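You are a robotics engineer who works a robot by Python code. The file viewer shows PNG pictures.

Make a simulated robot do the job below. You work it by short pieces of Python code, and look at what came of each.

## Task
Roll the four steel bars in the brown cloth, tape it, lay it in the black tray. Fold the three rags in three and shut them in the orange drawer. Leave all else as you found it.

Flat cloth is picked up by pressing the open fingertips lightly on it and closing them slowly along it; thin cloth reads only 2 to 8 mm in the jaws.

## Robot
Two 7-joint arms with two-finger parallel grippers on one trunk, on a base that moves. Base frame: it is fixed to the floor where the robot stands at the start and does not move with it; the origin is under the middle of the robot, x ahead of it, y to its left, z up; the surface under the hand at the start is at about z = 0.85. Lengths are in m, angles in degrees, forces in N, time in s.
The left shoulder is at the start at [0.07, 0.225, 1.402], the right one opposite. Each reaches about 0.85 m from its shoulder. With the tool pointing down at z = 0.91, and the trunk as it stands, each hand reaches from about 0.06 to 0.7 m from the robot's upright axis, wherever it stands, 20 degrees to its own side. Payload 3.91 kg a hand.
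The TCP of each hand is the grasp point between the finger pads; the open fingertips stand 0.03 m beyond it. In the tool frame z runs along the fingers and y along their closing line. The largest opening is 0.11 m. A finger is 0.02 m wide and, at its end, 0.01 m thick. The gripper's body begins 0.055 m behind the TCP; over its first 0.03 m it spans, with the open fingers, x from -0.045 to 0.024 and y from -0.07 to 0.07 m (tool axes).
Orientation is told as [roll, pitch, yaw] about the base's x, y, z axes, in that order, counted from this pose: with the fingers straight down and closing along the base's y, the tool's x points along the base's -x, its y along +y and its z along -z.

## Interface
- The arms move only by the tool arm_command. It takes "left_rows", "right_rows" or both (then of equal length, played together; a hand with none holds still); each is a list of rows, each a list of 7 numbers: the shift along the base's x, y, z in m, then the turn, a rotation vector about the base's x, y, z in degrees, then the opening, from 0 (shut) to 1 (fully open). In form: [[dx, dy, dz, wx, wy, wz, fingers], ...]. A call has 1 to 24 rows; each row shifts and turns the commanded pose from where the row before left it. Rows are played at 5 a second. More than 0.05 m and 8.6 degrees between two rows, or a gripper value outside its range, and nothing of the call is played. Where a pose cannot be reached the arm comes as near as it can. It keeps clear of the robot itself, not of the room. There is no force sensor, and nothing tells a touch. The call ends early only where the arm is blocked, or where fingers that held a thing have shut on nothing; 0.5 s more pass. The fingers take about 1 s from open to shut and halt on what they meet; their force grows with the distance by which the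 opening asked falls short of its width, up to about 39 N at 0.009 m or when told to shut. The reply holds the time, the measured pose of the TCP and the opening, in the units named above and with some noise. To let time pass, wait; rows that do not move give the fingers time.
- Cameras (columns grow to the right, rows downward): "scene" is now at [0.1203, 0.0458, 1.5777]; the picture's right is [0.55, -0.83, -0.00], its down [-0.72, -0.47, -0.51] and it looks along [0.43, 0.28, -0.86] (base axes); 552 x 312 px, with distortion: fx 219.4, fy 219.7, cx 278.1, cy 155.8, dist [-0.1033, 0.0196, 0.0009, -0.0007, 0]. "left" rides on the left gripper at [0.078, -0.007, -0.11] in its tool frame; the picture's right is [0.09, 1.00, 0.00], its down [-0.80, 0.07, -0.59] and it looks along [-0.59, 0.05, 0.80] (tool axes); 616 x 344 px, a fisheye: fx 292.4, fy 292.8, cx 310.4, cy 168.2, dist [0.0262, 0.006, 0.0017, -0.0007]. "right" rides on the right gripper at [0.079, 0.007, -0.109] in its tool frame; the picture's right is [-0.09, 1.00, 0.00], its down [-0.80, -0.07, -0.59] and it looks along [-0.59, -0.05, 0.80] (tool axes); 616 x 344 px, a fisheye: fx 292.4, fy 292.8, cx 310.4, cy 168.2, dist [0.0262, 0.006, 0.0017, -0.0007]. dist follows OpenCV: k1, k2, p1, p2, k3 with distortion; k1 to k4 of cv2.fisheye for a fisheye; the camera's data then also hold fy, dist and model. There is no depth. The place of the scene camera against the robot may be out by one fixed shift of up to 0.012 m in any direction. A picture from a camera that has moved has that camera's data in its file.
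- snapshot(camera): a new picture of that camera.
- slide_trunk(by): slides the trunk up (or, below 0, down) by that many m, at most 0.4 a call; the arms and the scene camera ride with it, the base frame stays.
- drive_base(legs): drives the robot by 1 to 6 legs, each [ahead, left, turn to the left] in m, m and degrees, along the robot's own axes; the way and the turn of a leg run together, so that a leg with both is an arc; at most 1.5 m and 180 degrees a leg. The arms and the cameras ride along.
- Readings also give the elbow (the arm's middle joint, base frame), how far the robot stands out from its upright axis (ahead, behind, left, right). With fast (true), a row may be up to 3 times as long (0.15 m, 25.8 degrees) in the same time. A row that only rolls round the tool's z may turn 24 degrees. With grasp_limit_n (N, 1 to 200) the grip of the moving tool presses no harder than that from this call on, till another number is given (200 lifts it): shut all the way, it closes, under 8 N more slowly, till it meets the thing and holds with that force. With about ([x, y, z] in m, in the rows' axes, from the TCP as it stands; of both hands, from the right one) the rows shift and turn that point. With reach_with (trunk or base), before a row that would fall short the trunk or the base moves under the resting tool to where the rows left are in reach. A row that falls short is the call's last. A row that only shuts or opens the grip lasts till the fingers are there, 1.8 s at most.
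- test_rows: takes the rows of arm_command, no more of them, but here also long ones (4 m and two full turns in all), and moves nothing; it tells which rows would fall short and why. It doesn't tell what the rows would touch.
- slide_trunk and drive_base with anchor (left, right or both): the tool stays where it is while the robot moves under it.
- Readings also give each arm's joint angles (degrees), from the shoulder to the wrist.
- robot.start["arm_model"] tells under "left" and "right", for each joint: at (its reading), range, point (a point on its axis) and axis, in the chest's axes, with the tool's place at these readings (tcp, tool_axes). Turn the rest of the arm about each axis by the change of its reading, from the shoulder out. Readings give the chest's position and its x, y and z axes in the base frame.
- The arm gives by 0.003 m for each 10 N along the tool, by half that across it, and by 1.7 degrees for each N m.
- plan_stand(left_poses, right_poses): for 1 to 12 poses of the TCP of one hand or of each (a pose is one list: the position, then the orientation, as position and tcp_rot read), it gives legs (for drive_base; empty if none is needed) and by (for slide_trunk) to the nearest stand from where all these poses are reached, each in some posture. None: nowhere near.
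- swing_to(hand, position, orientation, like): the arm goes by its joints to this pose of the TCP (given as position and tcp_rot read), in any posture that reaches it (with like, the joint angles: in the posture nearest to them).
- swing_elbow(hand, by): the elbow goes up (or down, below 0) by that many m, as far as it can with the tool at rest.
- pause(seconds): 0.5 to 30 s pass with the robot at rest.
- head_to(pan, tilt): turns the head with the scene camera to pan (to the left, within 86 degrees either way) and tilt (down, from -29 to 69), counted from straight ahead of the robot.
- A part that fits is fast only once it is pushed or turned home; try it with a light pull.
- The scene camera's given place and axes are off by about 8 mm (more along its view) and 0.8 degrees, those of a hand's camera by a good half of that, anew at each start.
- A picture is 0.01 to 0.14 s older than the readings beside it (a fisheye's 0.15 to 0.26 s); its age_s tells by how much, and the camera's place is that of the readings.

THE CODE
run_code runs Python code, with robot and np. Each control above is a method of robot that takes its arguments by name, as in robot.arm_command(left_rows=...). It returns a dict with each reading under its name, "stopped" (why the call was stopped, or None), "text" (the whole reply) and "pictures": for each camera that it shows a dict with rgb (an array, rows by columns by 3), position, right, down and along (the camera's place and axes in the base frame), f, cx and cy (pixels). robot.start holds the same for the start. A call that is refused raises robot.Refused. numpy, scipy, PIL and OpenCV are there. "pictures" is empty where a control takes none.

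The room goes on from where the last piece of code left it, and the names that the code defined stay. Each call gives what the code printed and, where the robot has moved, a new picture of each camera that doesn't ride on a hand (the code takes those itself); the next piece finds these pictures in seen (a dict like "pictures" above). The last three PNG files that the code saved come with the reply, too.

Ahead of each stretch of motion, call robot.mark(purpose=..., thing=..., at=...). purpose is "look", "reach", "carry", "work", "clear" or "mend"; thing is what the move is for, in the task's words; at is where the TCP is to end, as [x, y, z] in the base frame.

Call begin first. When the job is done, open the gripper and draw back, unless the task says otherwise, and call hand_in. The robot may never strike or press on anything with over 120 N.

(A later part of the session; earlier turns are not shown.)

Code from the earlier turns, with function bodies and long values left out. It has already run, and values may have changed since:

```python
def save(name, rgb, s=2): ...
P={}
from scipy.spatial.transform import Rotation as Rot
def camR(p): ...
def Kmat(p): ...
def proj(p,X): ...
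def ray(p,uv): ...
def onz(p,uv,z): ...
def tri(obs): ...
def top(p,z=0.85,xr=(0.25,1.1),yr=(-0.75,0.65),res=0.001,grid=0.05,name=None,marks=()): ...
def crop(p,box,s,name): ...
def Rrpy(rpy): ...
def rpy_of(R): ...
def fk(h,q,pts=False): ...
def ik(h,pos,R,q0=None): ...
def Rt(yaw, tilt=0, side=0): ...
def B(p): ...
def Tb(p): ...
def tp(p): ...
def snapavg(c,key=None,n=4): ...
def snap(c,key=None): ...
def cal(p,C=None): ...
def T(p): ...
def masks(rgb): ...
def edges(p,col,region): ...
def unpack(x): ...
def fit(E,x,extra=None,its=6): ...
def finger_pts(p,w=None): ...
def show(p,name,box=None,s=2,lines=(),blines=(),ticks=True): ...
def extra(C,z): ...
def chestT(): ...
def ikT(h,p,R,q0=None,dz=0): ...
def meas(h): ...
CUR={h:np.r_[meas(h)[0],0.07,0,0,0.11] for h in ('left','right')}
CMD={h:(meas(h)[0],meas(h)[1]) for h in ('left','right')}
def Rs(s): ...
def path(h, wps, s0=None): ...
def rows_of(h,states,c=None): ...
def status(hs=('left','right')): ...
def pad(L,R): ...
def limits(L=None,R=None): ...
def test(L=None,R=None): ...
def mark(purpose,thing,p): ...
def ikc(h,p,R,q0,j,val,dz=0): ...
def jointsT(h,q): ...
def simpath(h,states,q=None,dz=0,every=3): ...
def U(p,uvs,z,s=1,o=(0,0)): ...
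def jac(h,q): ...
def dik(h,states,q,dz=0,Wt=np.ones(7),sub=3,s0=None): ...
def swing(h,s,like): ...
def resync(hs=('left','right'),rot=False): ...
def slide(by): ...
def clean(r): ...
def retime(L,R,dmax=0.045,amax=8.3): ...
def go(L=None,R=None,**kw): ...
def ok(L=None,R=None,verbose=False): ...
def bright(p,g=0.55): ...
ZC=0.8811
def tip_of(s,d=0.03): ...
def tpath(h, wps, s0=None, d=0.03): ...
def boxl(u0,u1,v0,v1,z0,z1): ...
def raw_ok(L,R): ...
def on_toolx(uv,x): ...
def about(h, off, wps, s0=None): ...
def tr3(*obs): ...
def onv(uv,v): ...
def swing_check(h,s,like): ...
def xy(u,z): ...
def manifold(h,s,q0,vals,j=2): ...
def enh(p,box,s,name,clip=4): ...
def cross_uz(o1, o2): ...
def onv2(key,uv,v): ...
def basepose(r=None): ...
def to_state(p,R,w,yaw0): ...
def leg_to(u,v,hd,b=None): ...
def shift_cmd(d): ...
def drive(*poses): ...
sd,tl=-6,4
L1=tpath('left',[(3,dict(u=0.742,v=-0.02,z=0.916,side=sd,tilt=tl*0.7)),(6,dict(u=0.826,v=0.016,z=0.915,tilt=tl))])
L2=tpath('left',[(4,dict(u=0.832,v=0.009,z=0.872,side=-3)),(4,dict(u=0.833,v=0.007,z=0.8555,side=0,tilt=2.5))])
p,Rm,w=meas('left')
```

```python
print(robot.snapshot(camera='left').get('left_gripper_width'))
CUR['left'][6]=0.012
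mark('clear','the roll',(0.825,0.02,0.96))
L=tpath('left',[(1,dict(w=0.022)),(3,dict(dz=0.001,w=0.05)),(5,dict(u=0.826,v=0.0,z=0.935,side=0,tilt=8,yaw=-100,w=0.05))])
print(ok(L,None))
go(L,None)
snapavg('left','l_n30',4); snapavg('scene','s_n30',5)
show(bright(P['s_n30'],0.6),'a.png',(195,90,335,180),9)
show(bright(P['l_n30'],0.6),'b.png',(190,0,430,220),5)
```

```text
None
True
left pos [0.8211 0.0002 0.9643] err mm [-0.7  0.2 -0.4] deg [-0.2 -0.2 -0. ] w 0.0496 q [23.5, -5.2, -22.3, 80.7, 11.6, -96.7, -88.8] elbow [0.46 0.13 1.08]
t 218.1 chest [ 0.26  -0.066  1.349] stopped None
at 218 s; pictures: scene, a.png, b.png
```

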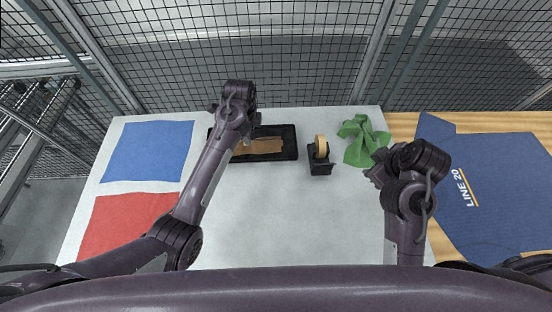

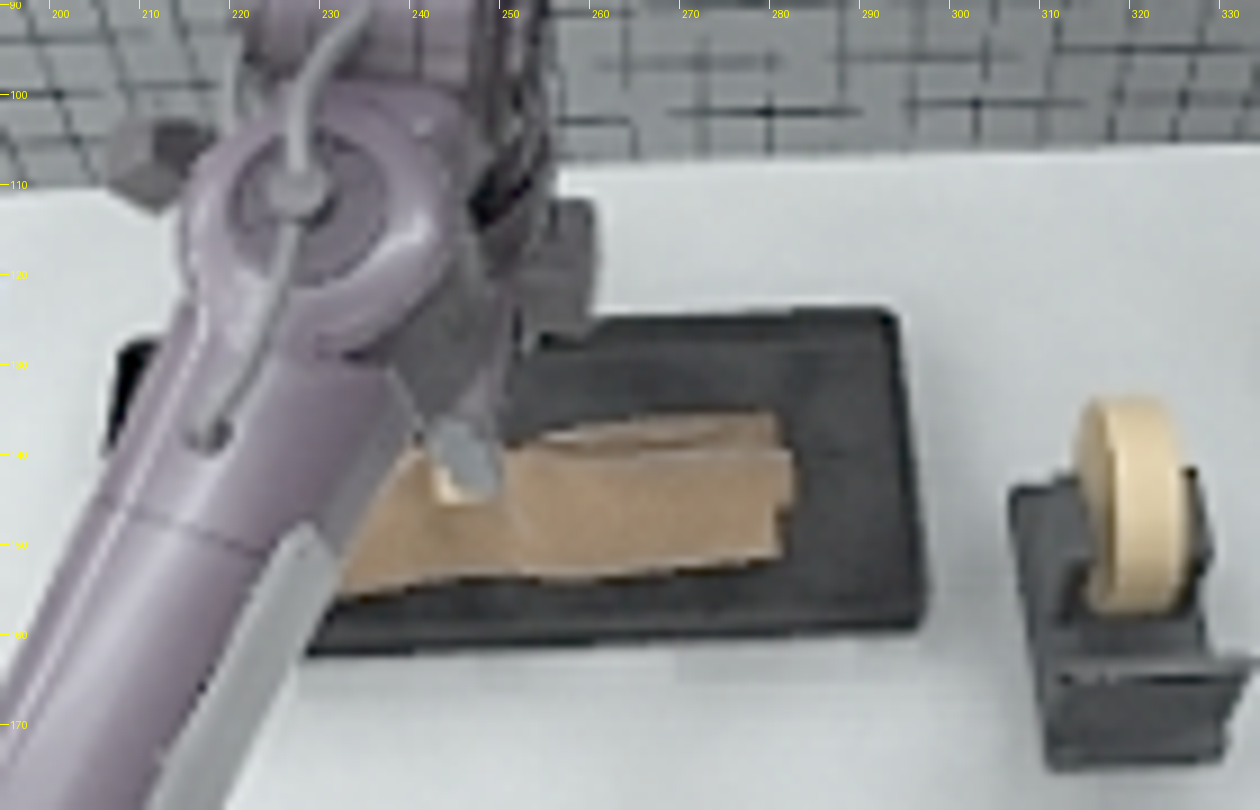

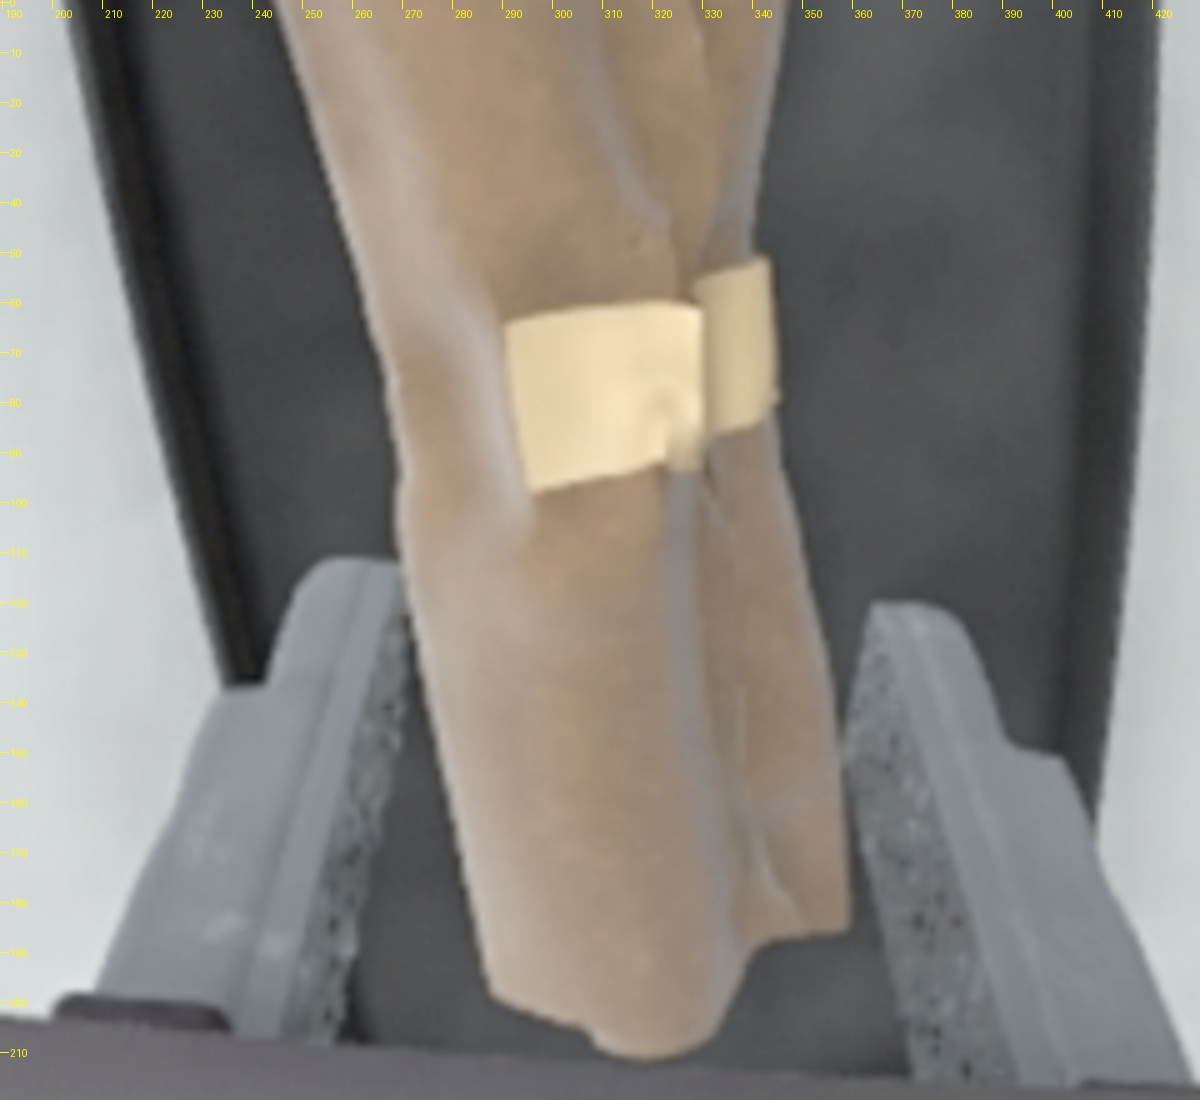

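```python
snapavg('right','r_n30',6)
top(T(bright(P['r_n30'],0.8)),z=0.850,name='a.png',xr=(0.68,1.02),yr=(-0.58,-0.24),res=0.00035,grid=0.02)
show(bright(P['r_n30'],0.8),'b.png',(120,0,320,150),6)
print(tr3(('r_n30',(302.5,75.5)),('r9',(274.5,141))),tr3(('r_n30',(130.5,51)),('r9',(84,88))))
print(tr3(('r_n30',(179,21)),('r9',(146,64))),tr3(('r_n30',(222,12.5)),('r9',(195,61))))
```

```text
[ 0.7454 -0.3263  0.8619] [array([ 0.2, -0.5]), array([-0.3,  0.5])]
[ 0.8801 -0.5455  0.8507] [array([-0.5,  0.4]), array([ 0.6, -0.4])]
[ 0.74540368 -0.32625615  0.86194645] [ 0.8801259  -0.54553033  0.8506695 ]
[ 0.7721 -0.4779  0.8606] [array([ 0.1, -0.1]), array([-0.1,  0.1])]
[ 0.7457 -0.4393  0.842 ] [array([ 0.2, -0.5]), array([-0.2,  0.6])]
[ 0.77212373 -0.47787505  0.86059922] [ 0.74572915 -0.43932596  0.84201218]
at 218 s; pictures: a.png, b.png
```

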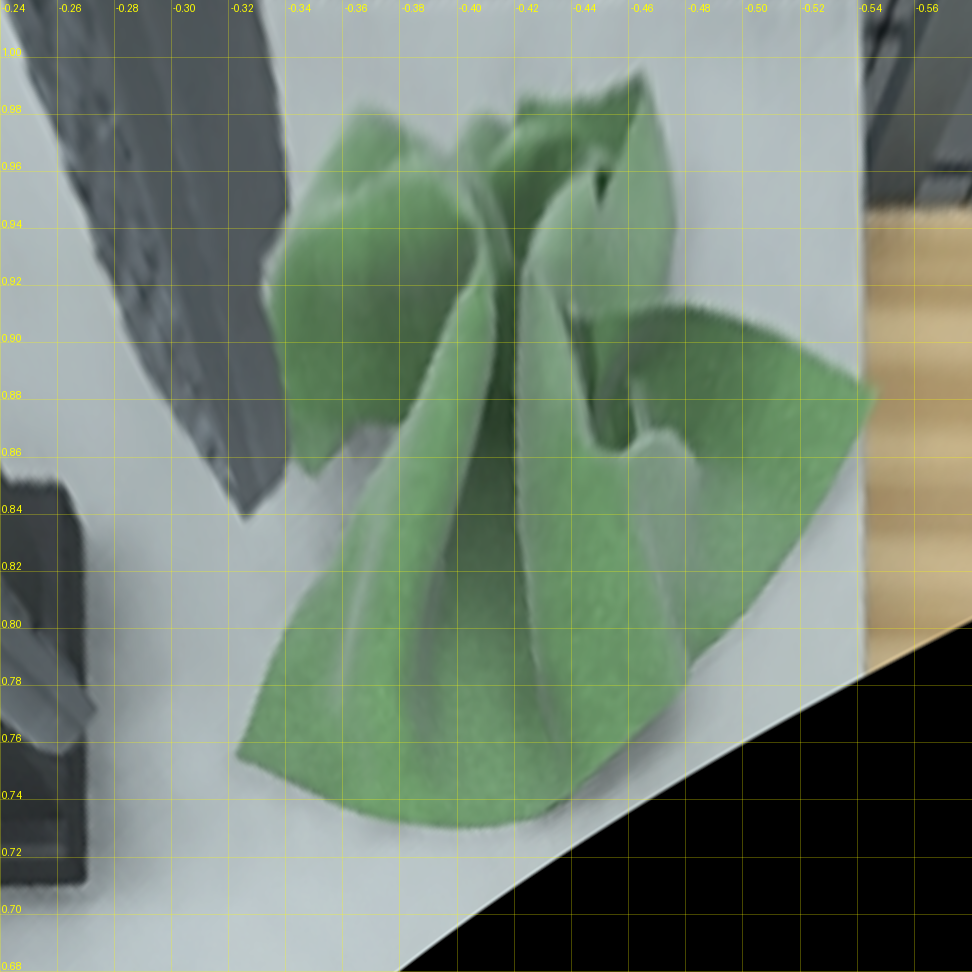

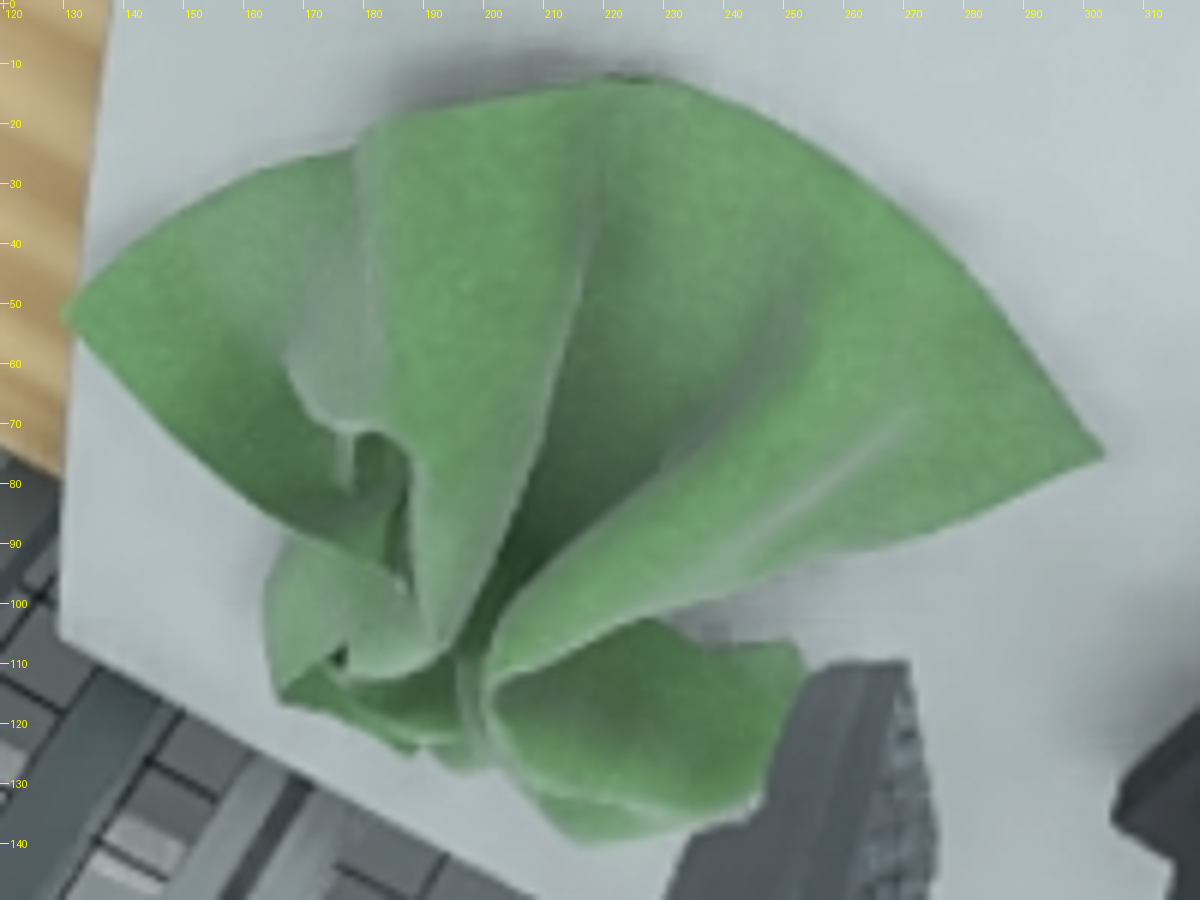

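```python
def conv(s,b_from,b_to):
    # the state that is to base pose b_to what s is to b_from
    D=Rot.from_euler('z',b_to[2]-b_from[2],degrees=True).as_matrix()
    p=D@(np.asarray(s[:3])-[b_from[0],b_from[1],0])+[b_to[0],b_to[1],0]
    return to_state(p,D@Rs(s),s[6],s[3]+b_to[2]-b_from[2])
def okat(b,L,R):
    now=basepose(); f=lambda a: None if a is None else np.array([conv(s,b,now) for s in a])
    return ok(f(L),f(R))
def hem_state(pt,n,yaw,w=0.026,gap=0.002,z=None,tilt=0,side=0):
    n=np.array(n,float)/np.linalg.norm(n); c=np.array(pt)+n*(w/2-gap)
    return np.array([c[0],c[1],ZC-0.003 if z is None else z,yaw,tilt,side,w])
sA=hem_state((0.739,-0.360),(0.95,-0.32),-108.5); sB=hem_state((0.846,-0.526),(0.51,0.86),-30.7)
def line(h,s0,s1,n): return path(h,[(n,dict(p=s1[:3],yaw=s1[3],tilt=s1[4],side=s1[5],w=s1[6]))],s0=np.array(s0,float))
def W(s,**k):
    d=dict(p=np.array(s[:3],float),yaw=s[3],tilt=s[4],side=s[5],w=s[6]); d.update(k); return d
for b in [(0.27,-0.22,-20),(0.27,-0.22,-16),(0.27,-0.22,-24),(0.285,-0.215,-20),(0.29,-0.19,-22),(0.30,-0.17,-25)]:
    l0=conv(CUR['left'],basepose(),b); r0=conv(CUR['right'],basepose(),b)
    L=path('left',[(8,W(sA,dz=0.05)),(3,W(sA))],s0=l0); R=path('right',[(8,W(sB,dz=0.05,tilt=5)),(3,W(sB))],s0=r0)
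    print(b,l0[:3].round(2),r0[:3].round(2)); print('  L',okat(b,L,None)); print('  R',okat(b,None,R)); print('  both',okat(b,L,R))
```

```text
(0.27, -0.22, -20) [ 0.83 -0.35  0.96] [ 0.54 -0.61  1.03]
  L True
  R right hand would fall short: row 4, 5, 6, 7, 8, 9 (row 4: the arm would meet the robot's body; short by 0.009 m and 2.0 degrees; another posture of the arm reaches the la
  both right hand would fall short: row 4, 5, 6, 7, 8, 9 (row 4: the arm would meet the robot's body; short by 0.009 m and 2.0 degrees; another posture of the arm reaches the la
(0.27, -0.22, -16) [ 0.83 -0.32  0.96] [ 0.57 -0.59  1.03]
  L left hand would fall short: row 8, 9, 10, 11 (row 8: the arm would meet the robot's body; short by 0.008 m and 0.0 degrees; another posture of the arm reaches the last po
  R right hand would fall short: row 4, 5, 6, 7, 8 (row 4: the arm would meet the robot's body; short by 0.02 m and 4.0 degrees; another posture of the arm reaches the last p
  both left hand would fall short: row 9, 10, 11, 12 (row 9: the arm would meet the robot's body; short by 0.008 m and 0.0 degrees; another posture of the arm reaches the last p
(0.27, -0.22, -24) [ 0.82 -0.39  0.96] [ 0.51 -0.63  1.03]
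  L True
  R right hand would fall short: row 4, 5, 6, 7, 8, 9 (row 4: the arm would meet the robot's body; short by 0.008 m and 1.0 degrees; the last pose is in reach with the trunk 
  both right hand would fall short: row 4, 5, 6, 7, 8, 9 (row 4: the arm would meet the robot's body; short by 0.008 m and 1.0 degrees; the last pose is in reach with the trunk 
(0.285, -0.215, -20) [ 0.84 -0.35  0.96] [ 0.56 -0.61  1.03]
  L True
  R right hand would fall short: row 4, 5, 6, 7, 8 (row 4: the arm would meet the robot's body; short by 0.02 m and 3.0 degrees; another posture of the arm reaches the last p
  both right hand would fall short: row 4, 5, 6, 7, 8 (row 4: the arm would meet the robot's body; short by 0.02 m and 3.0 degrees; another posture of the arm reaches the last p
(0.29, -0.19, -22) [ 0.84 -0.34  0.96] [ 0.55 -0.59  1.03]
  L True
  R right hand would fall short: row 5, 6, 7, 8 (row 5: the arm would meet the robot's body; short by 0.042 m and 7.0 degrees; another posture of the arm reaches the last pos
  both right hand would fall short: row 5, 6, 7, 8 (row 5: the arm would meet the robot's body; short by 0.042 m and 7.0 degrees; another posture of the arm reaches the last pos
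(0.3, -0.17, -25) [ 0.84 -0.35  0.96] [ 0.53 -0.58  1.03]
  L True
  R True
  both True
at 218 s; pictures: scene
```

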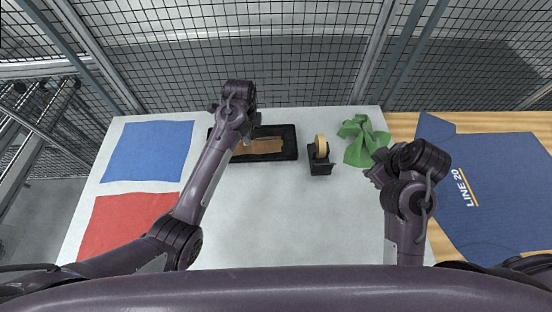

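```python
L=tpath('left',[(5,dict(u=0.765,v=-0.02,z=1.0,yaw=-85,tilt=20,w=0.026))])
print(ok(L,None))
mark('reach','the green rag',sA)
go(L,None)
drive((0.30,-0.17,-25))
snapavg('scene','s_g0',6); snapavg('left','l_g0',3)
show(bright(P['s_g0'],0.6),'a.png',(80,100,260,230),7)
show(bright(P['l_g0'],0.7),'b.png',(0,0,616,344),2)
print(CUR)
```

```text
True
left pos [ 0.7538 -0.0187  1.0277] err mm [-0.9  1.3 -0.5] deg [-0.1 -0.1 -0.1] w 0.0255 q [17.1, 7.1, -38.9, 106.6, 21.4, -100.3, -67.1] elbow [0.43 0.19 1.07]
t 219.6 chest [ 0.259 -0.065  1.349] stopped None
base [  0.305  -0.172 -23.83 ] []
left pos [ 0.778  -0.3358  1.0276] err mm [ 0.6  0.2 -0.6] deg [ 0.   0.  -0.6] w 0.0255 q [17.2, 7.0, -38.8, 106.5, 21.3, -100.3, -67.1] elbow [ 0.56 -0.01  1.07]
right pos [ 0.5423 -0.5817  1.0307] err mm [-1.8  1.7  0.7] deg [ 0.2 -0.1 -0.1] w 0.03 q [-20.7, -5.6, 6.2, 138.2, 22.3, -92.3, -70.6] elbow [ 0.21 -0.35  1.06]
t 221.7 chest [ 0.308 -0.175  1.349] stopped None
{'left': array([   0.77739737,   -0.33598907,    1.02819078, -110.1434037 ,   18.23617463,   -8.35577145,    0.026     ]), 'right': array([  0.54407115,  -0.58335508,   1.03      ,  14.05023831,  22.74799341, -10.65708172,   0.03      ])}
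at 222 s; pictures: scene, a.png, b.png
```

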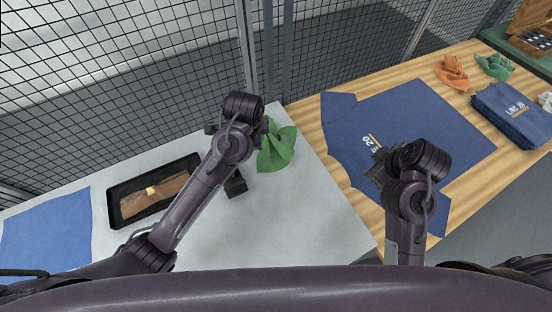

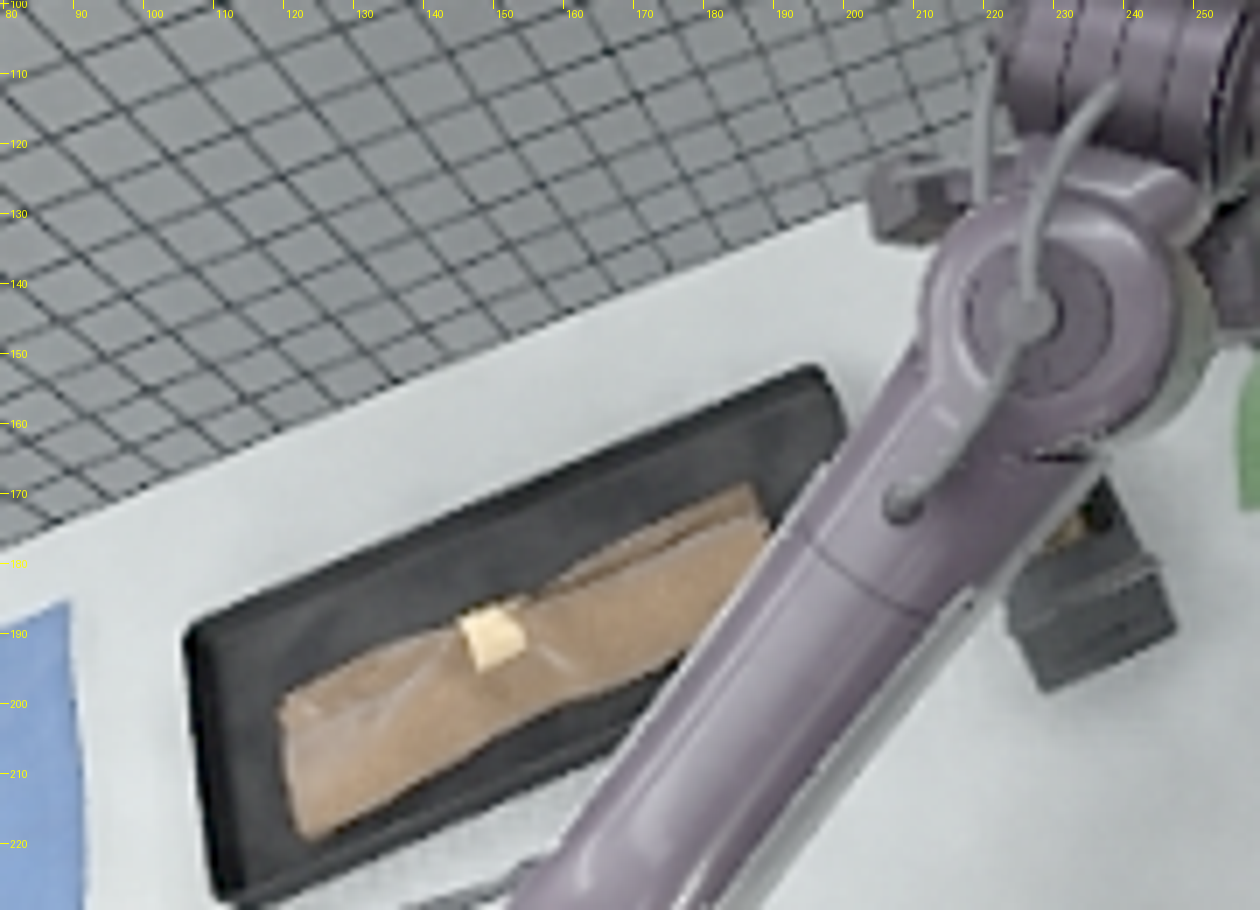

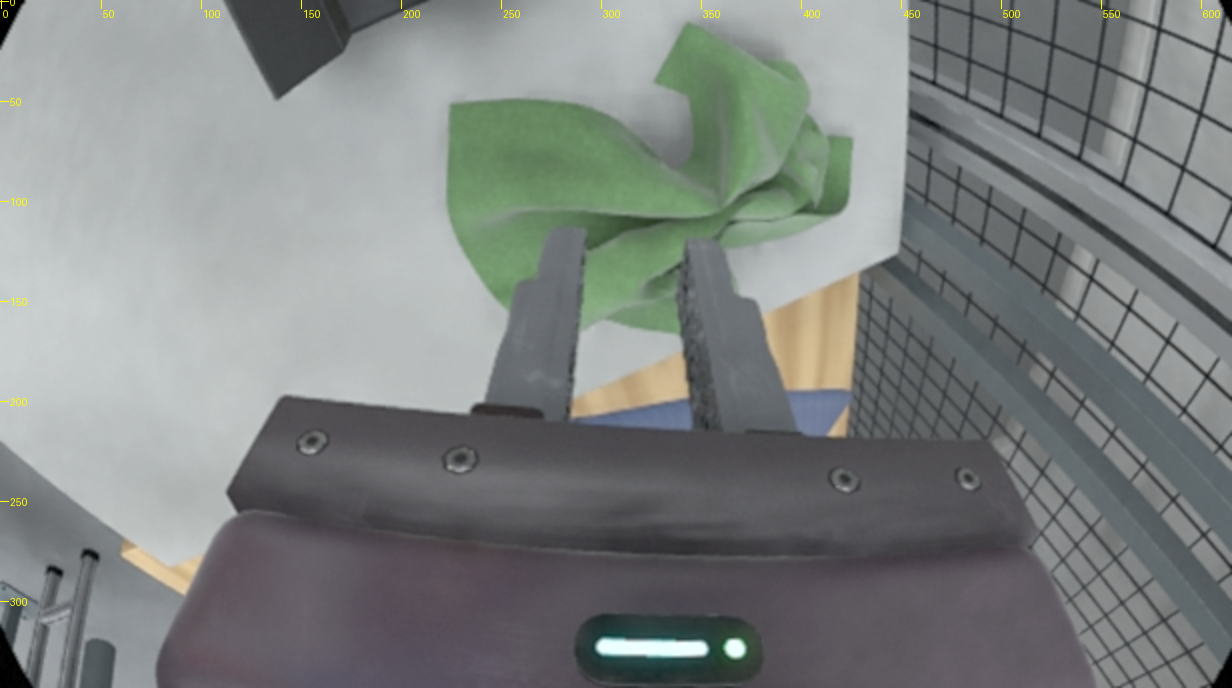

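```python
def fix_cmd(dyaw=0):
    for h in CUR:
        p,Rm,w=meas(h); q=CMD[h][0].copy(); q[:2]=p[:2]+[0.0003,0.0003]; R=Rot.from_euler('z',dyaw,degrees=True).as_matrix()@CMD[h][1]
        CMD[h]=(q,R); CUR[h]=to_state(q,R,CUR[h][6],CUR[h][3])
fix_cmd(-0.35)
print(U(P['l_g0'],[(225,51),(223,80),(223.5,100)],0.850).round(4))
L=path('left',[(4,W(sA,dz=0.09,tilt=10,side=-4)),(5,W(sA,dz=0.025))])
R=path('right',[(5,dict(u=0.75,v=-0.54,z=0.97,yaw=-15,tilt=18,side=-8)),(5,W(sB,dz=0.025))])
print(ok(L,R), ok(np.r_[L,L[-1:],[sA]],np.r_[R,[sB]]))
go(L,R)
snapavg('left','l_g1',3); snapavg('right','r_g1',3)
def pads(s):
    R=Rs(s); out=[]
    for sg in (-1,1):
        c=s[:3]+R[:,2]*0.03; y0=sg*s[6]/2; y1=sg*(s[6]/2+0.01)
        out.append([c+R[:,0]*a+R[:,1]*b for a,b in ((-.01,y0),(.01,y0),(.01,y1),(-.01,y1),(-.01,y0))])
    return out
show(bright(P['l_g1'],0.7),'a.png',(180,0,460,210),4,lines=pads(sA))
show(bright(P['r_g1'],0.7),'b.png',(160,0,440,210),4,lines=pads(sB))
```

```text
[[ 0.7536 -0.3237  0.85  ]
 [ 0.741  -0.3504  0.85  ]
 [ 0.7332 -0.3707  0.85  ]]
True True
left pos [ 0.7488 -0.3628  0.9029] err mm [-0.6  0.7 -0.2] deg [-0.4  0.  -0.2] w 0.0255 q [15.3, -7.0, -31.4, 80.8, 17.6, -97.3, -70.1] elbow [ 0.53 -0.08  1.07]
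right pos [ 0.8524 -0.5154  0.904 ] err mm [0.8 1.1 0.9] deg [ 0.2 -0.5 -0. ] w 0.027 q [45.6, -13.7, -7.4, 36.3, 28.3, -81.7, -6.4] elbow [ 0.51 -0.43  1.16]
t 224.5 chest [ 0.31  -0.174  1.349] stopped None
at 225 s; pictures: scene, a.png, b.png
```

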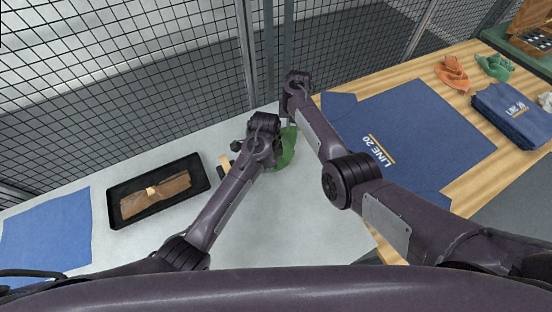

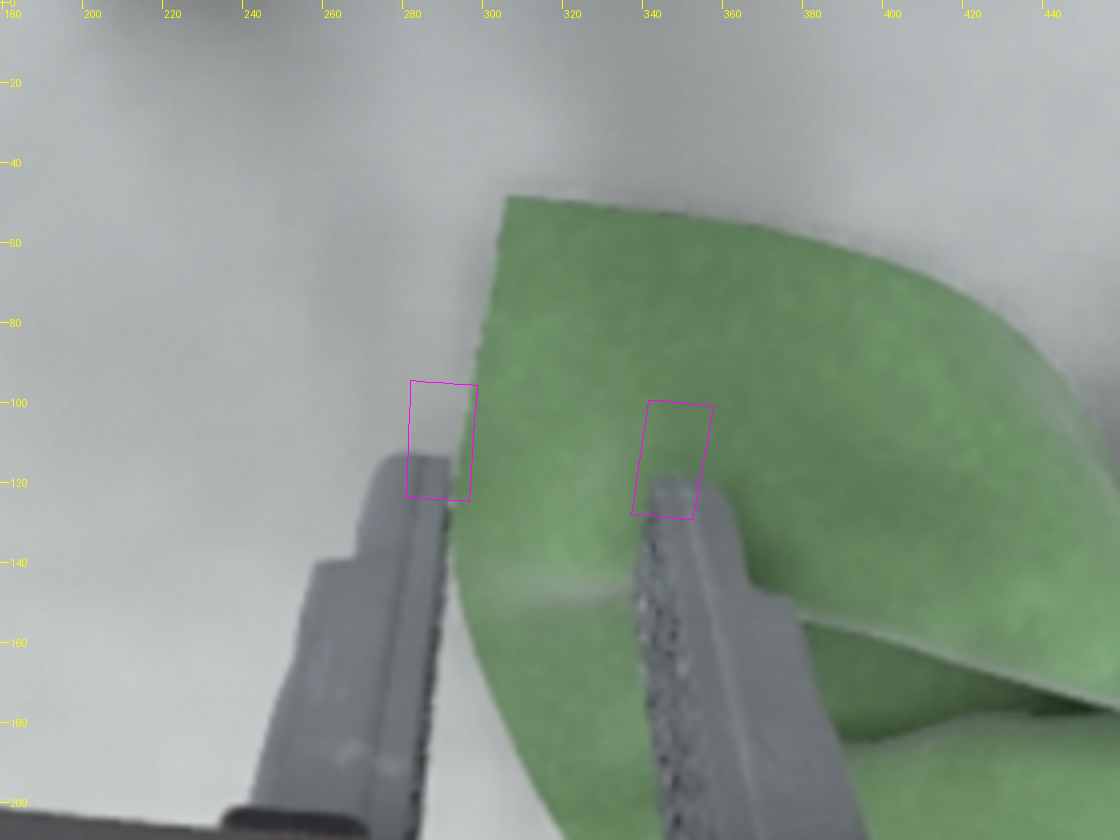

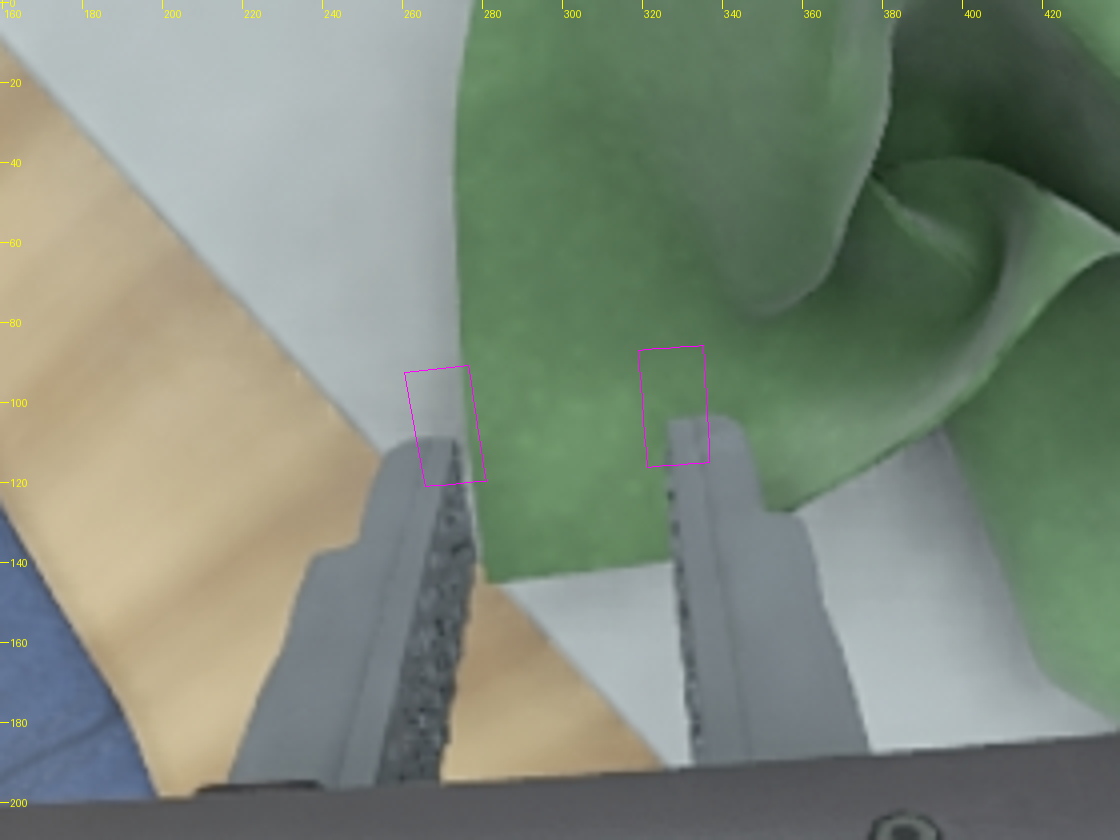

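```python
nA=np.array([0.95,-0.32]); nA/=np.linalg.norm(nA); nB=np.array([0.51,0.86]); nB/=np.linalg.norm(nB)
sA[:2]-=nA*0.0035; sB[:2]-=nB*0.0035
go(path('left',[(3,W(sA))]),path('right',[(3,W(sB))]))
snapavg('left','l_g2',2); snapavg('right','r_g2',2)
show(bright(P['l_g2'],0.7),'a.png',(200,40,440,210),4)
show(bright(P['r_g2'],0.7),'b.png',(180,40,420,210),4)
```

```text
left pos [ 0.7455 -0.3615  0.8811] err mm [-0.6  0.9  3. ] deg [-0.5 -0.3 -0.2] w 0.0255 q [14.2, -7.4, -30.9, 78.2, 17.1, -93.4, -70.0] elbow [ 0.52 -0.08  1.07]
right pos [ 0.8516 -0.5182  0.8812] err mm [1.7 1.3 3.1] deg [ 0.3 -0.5  0.1] w 0.0241 q [47.6, -13.8, -4.3, 29.4, 24.6, -76.3, -4.4] elbow [ 0.52 -0.43  1.17]
t 225.6 chest [ 0.309 -0.173  1.35 ] stopped None
at 226 s; pictures: scene, a.png, b.png
```

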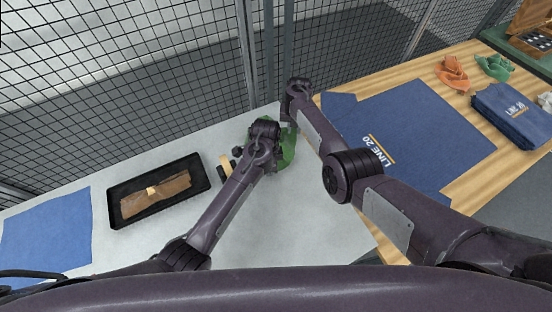

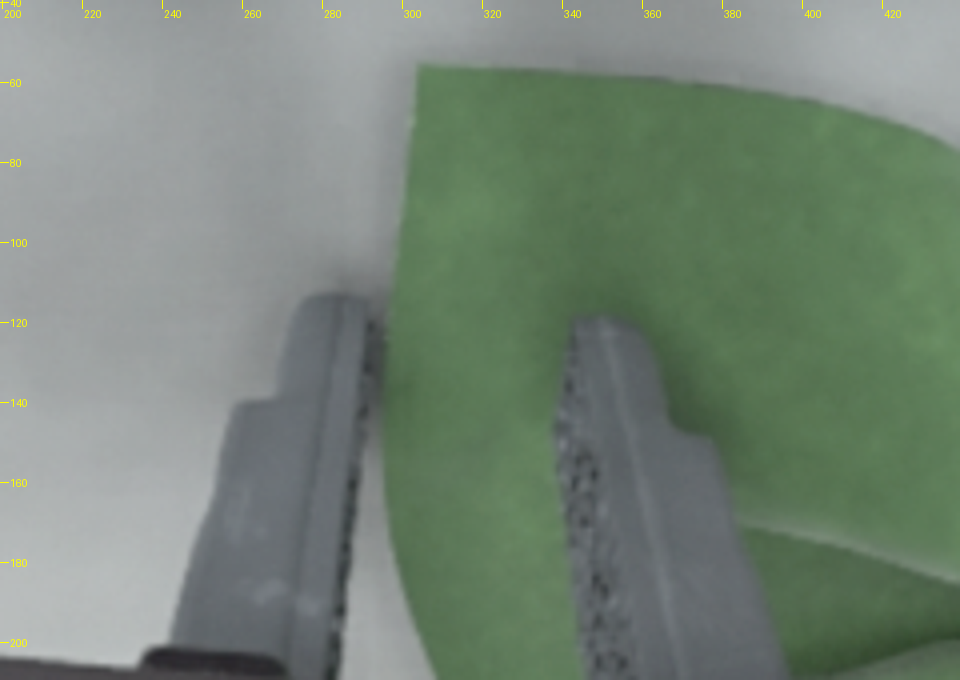

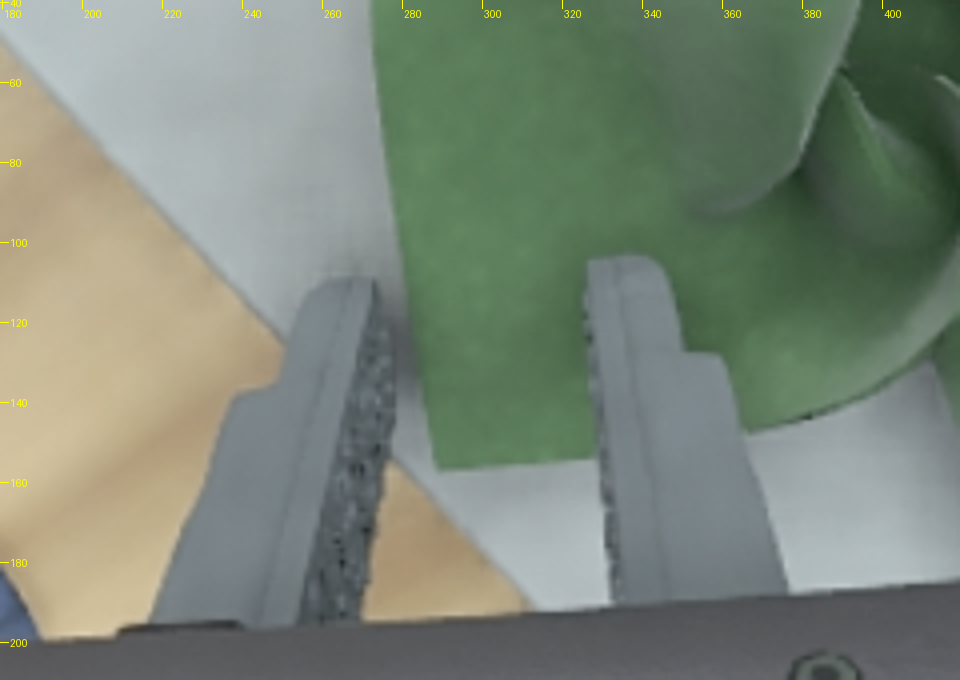

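```python
def pinch_rows(h,n,s0=None,k=1.0):
    return path(h,[(3,dict(w=0.013,du=0.005*k*n[0],dv=0.005*k*n[1])),(1,dict(w=0.0,du=0.004*k*n[0],dv=0.004*k*n[1])),(2,dict(du=0.002*k*n[0],dv=0.002*k*n[1]))],s0=s0)
mark('work','the green rag',sA)
L=pinch_rows('left',nA); R=pinch_rows('right',nB,k=0.6)
print(ok(L,R))
go(L,R,grasp_limit_n=20)
mark('carry','the green rag',(0.62,-0.2,1.15))
L=path('left',[(3,dict(dz=0.035,du=-0.01,tilt=5))]); R=path('right',[(3,dict(dz=0.035,du=-0.02,tilt=5))])
go(L,R)
snapavg('left','l_g3',2); snapavg('right','r_g3',2)
show(bright(P['l_g3'],0.7),'a.png',(140,0,500,210),3)
show(bright(P['r_g3'],0.7),'b.png',(120,0,480,210),3)
```

```text
True
left pos [ 0.7553 -0.3663  0.8812] err mm [-1.2 -0.4  3.1] deg [-0.3 -0.2 -0.4] w 0.0022 q [16.0, -8.3, -29.8, 75.5, 16.3, -93.1, -70.4] elbow [ 0.53 -0.08  1.07]
right pos [ 0.8546 -0.514   0.8814] err mm [ 1.4 -0.1  3.3] deg [ 0.1 -0.3 -0.1] w 0.0022 q [48.9, -14.2, -4.3, 27.0, 24.2, -75.6, -3.1] elbow [ 0.52 -0.43  1.17]
t 228.8 chest [ 0.308 -0.174  1.349] stopped None
left pos [ 0.7453 -0.3654  0.9126] err mm [-1.2  0.5 -0.5] deg [-0.4  0.2 -0.2] w 0.0022 q [15.4, -3.8, -36.9, 84.4, 18.3, -96.4, -66.1] elbow [ 0.53 -0.06  1.07]
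right pos [ 0.833  -0.5142  0.9144] err mm [-0.2 -0.3  1.3] deg [ 0.1 -0.2  0.3] w 0.0022 q [35.3, -12.0, -10.5, 54.2, 33.1, -85.0, -11.4] elbow [ 0.47 -0.42  1.12]
t 230.5 chest [ 0.31  -0.174  1.349] stopped None
at 231 s; pictures: scene, a.png, b.png
```

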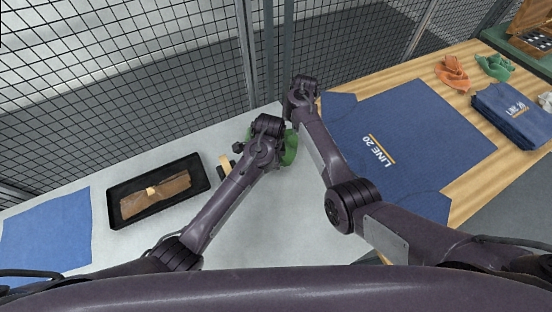

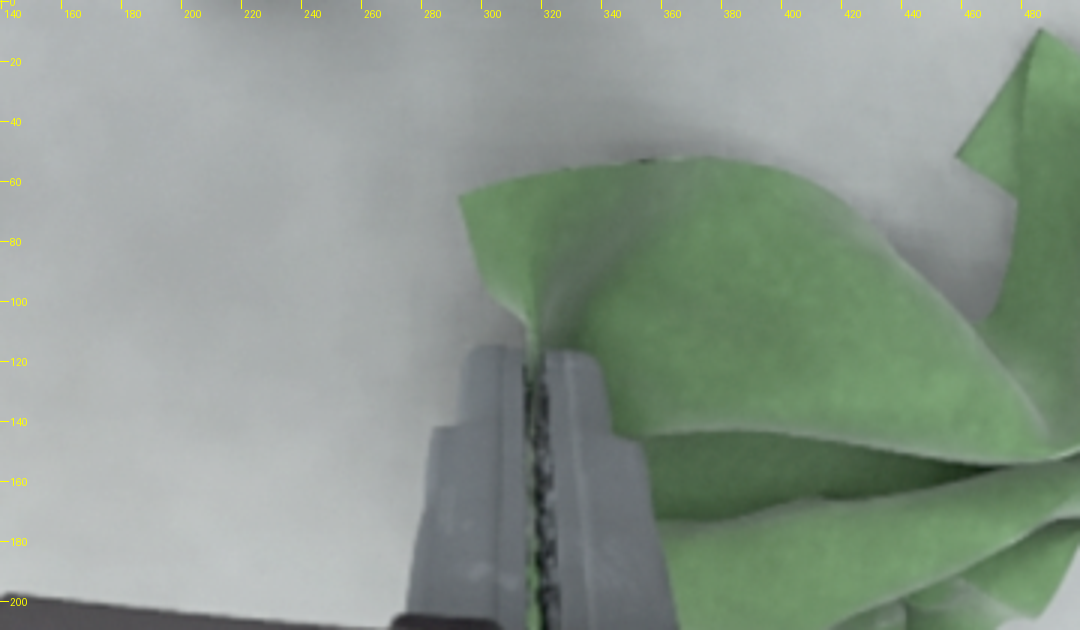

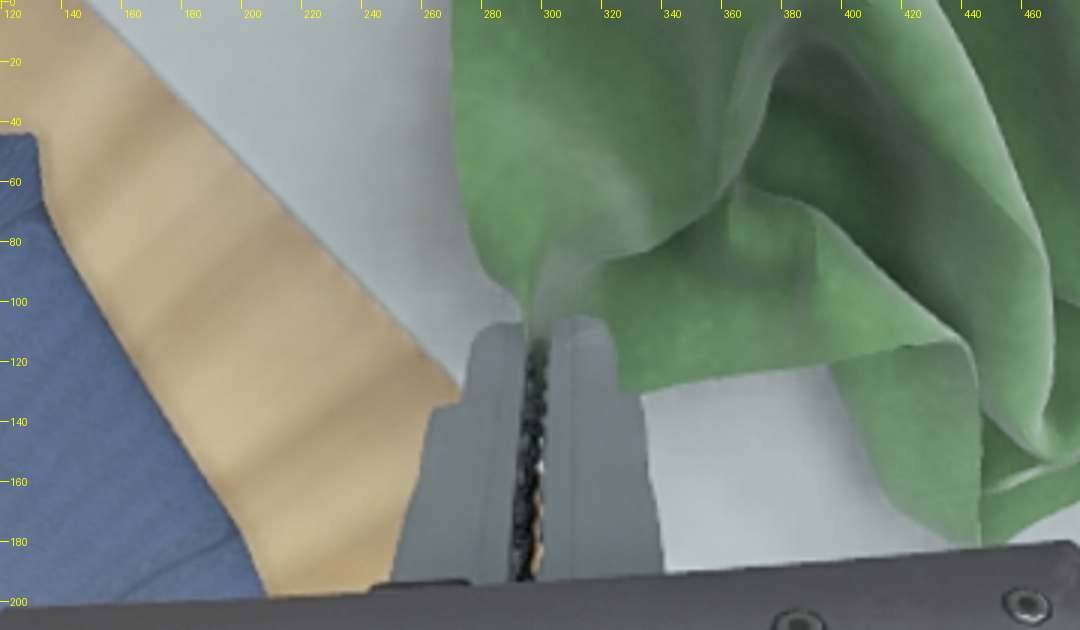

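```python
b=basepose(); b[2]=-24.2
def rob(x,y,z,yaw,tilt,w=0.0,b=None,side=0):
    # a fingertip state given in the robot's own frame
    b=basepose() if b is None else b
    return conv(np.array([x,y,z,yaw,tilt,side,w]),(0,0,0),b)
for tl in (35,42,50):
    tL=rob(0.50,0.015,1.15,-90,tl,b=b); tR=rob(0.515,-0.205,1.15,-90,tl,b=b)
    mL=rob(0.49,0.01,1.0,-88,tl*0.5,b=b); mR=rob(0.56,-0.155,1.0,-45,tl*0.55,b=b)
    L=tpath('left',[(6,W(mL)),(7,W(tL))]); R=tpath('right',[(6,W(mR)),(7,W(tR))])
    d=[np.linalg.norm(tip_of(a)[:3]-tip_of(c)[:3]) for a,c in zip(L,R)]
    r=ok(L,R); print(tl,r,np.round(d,3),tL[:3].round(3),tR[:3].round(3))
    if r is True: break
if r is True:
    go(L,R)
    snapavg('left','l_g4',2); snapavg('right','r_g4',2); snapavg('scene','s_g4',3)
    show(bright(P['l_g4'],0.7),'a.png',(0,0,616,344),2)
    show(bright(P['r_g4'],0.7),'b.png',(0,0,616,344),2)
    show(bright(P['s_g4'],0.7),'c.png',(200,60,420,230),5)
```

```text
35 True [0.169 0.168 0.169 0.171 0.175 0.179 0.184 0.19  0.196 0.202 0.208 0.215 0.221] [ 0.767 -0.364  1.15 ] [ 0.691 -0.571  1.15 ]
left pos [ 0.7499 -0.3566  1.1741] err mm [-1.8 -0.  -0.5] deg [-0.1  0.2 -0.3] w 0.0022 q [32.7, 10.2, -47.9, 120.4, 14.7, -111.4, -55.5] elbow [ 0.63 -0.03  1.11]
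right pos [ 0.675  -0.564   1.1761] err mm [-0.2 -0.5  1.5] deg [-0.3  0.   0.1] w 0.0022 q [13.1, 10.3, -10.6, 130.8, 16.8, -107.8, 87.7] elbow [ 0.34 -0.49  1.07]
t 235.2 chest [ 0.309 -0.174  1.35 ] stopped None
at 237 s; pictures: scene, a.png, b.png, c.png
```

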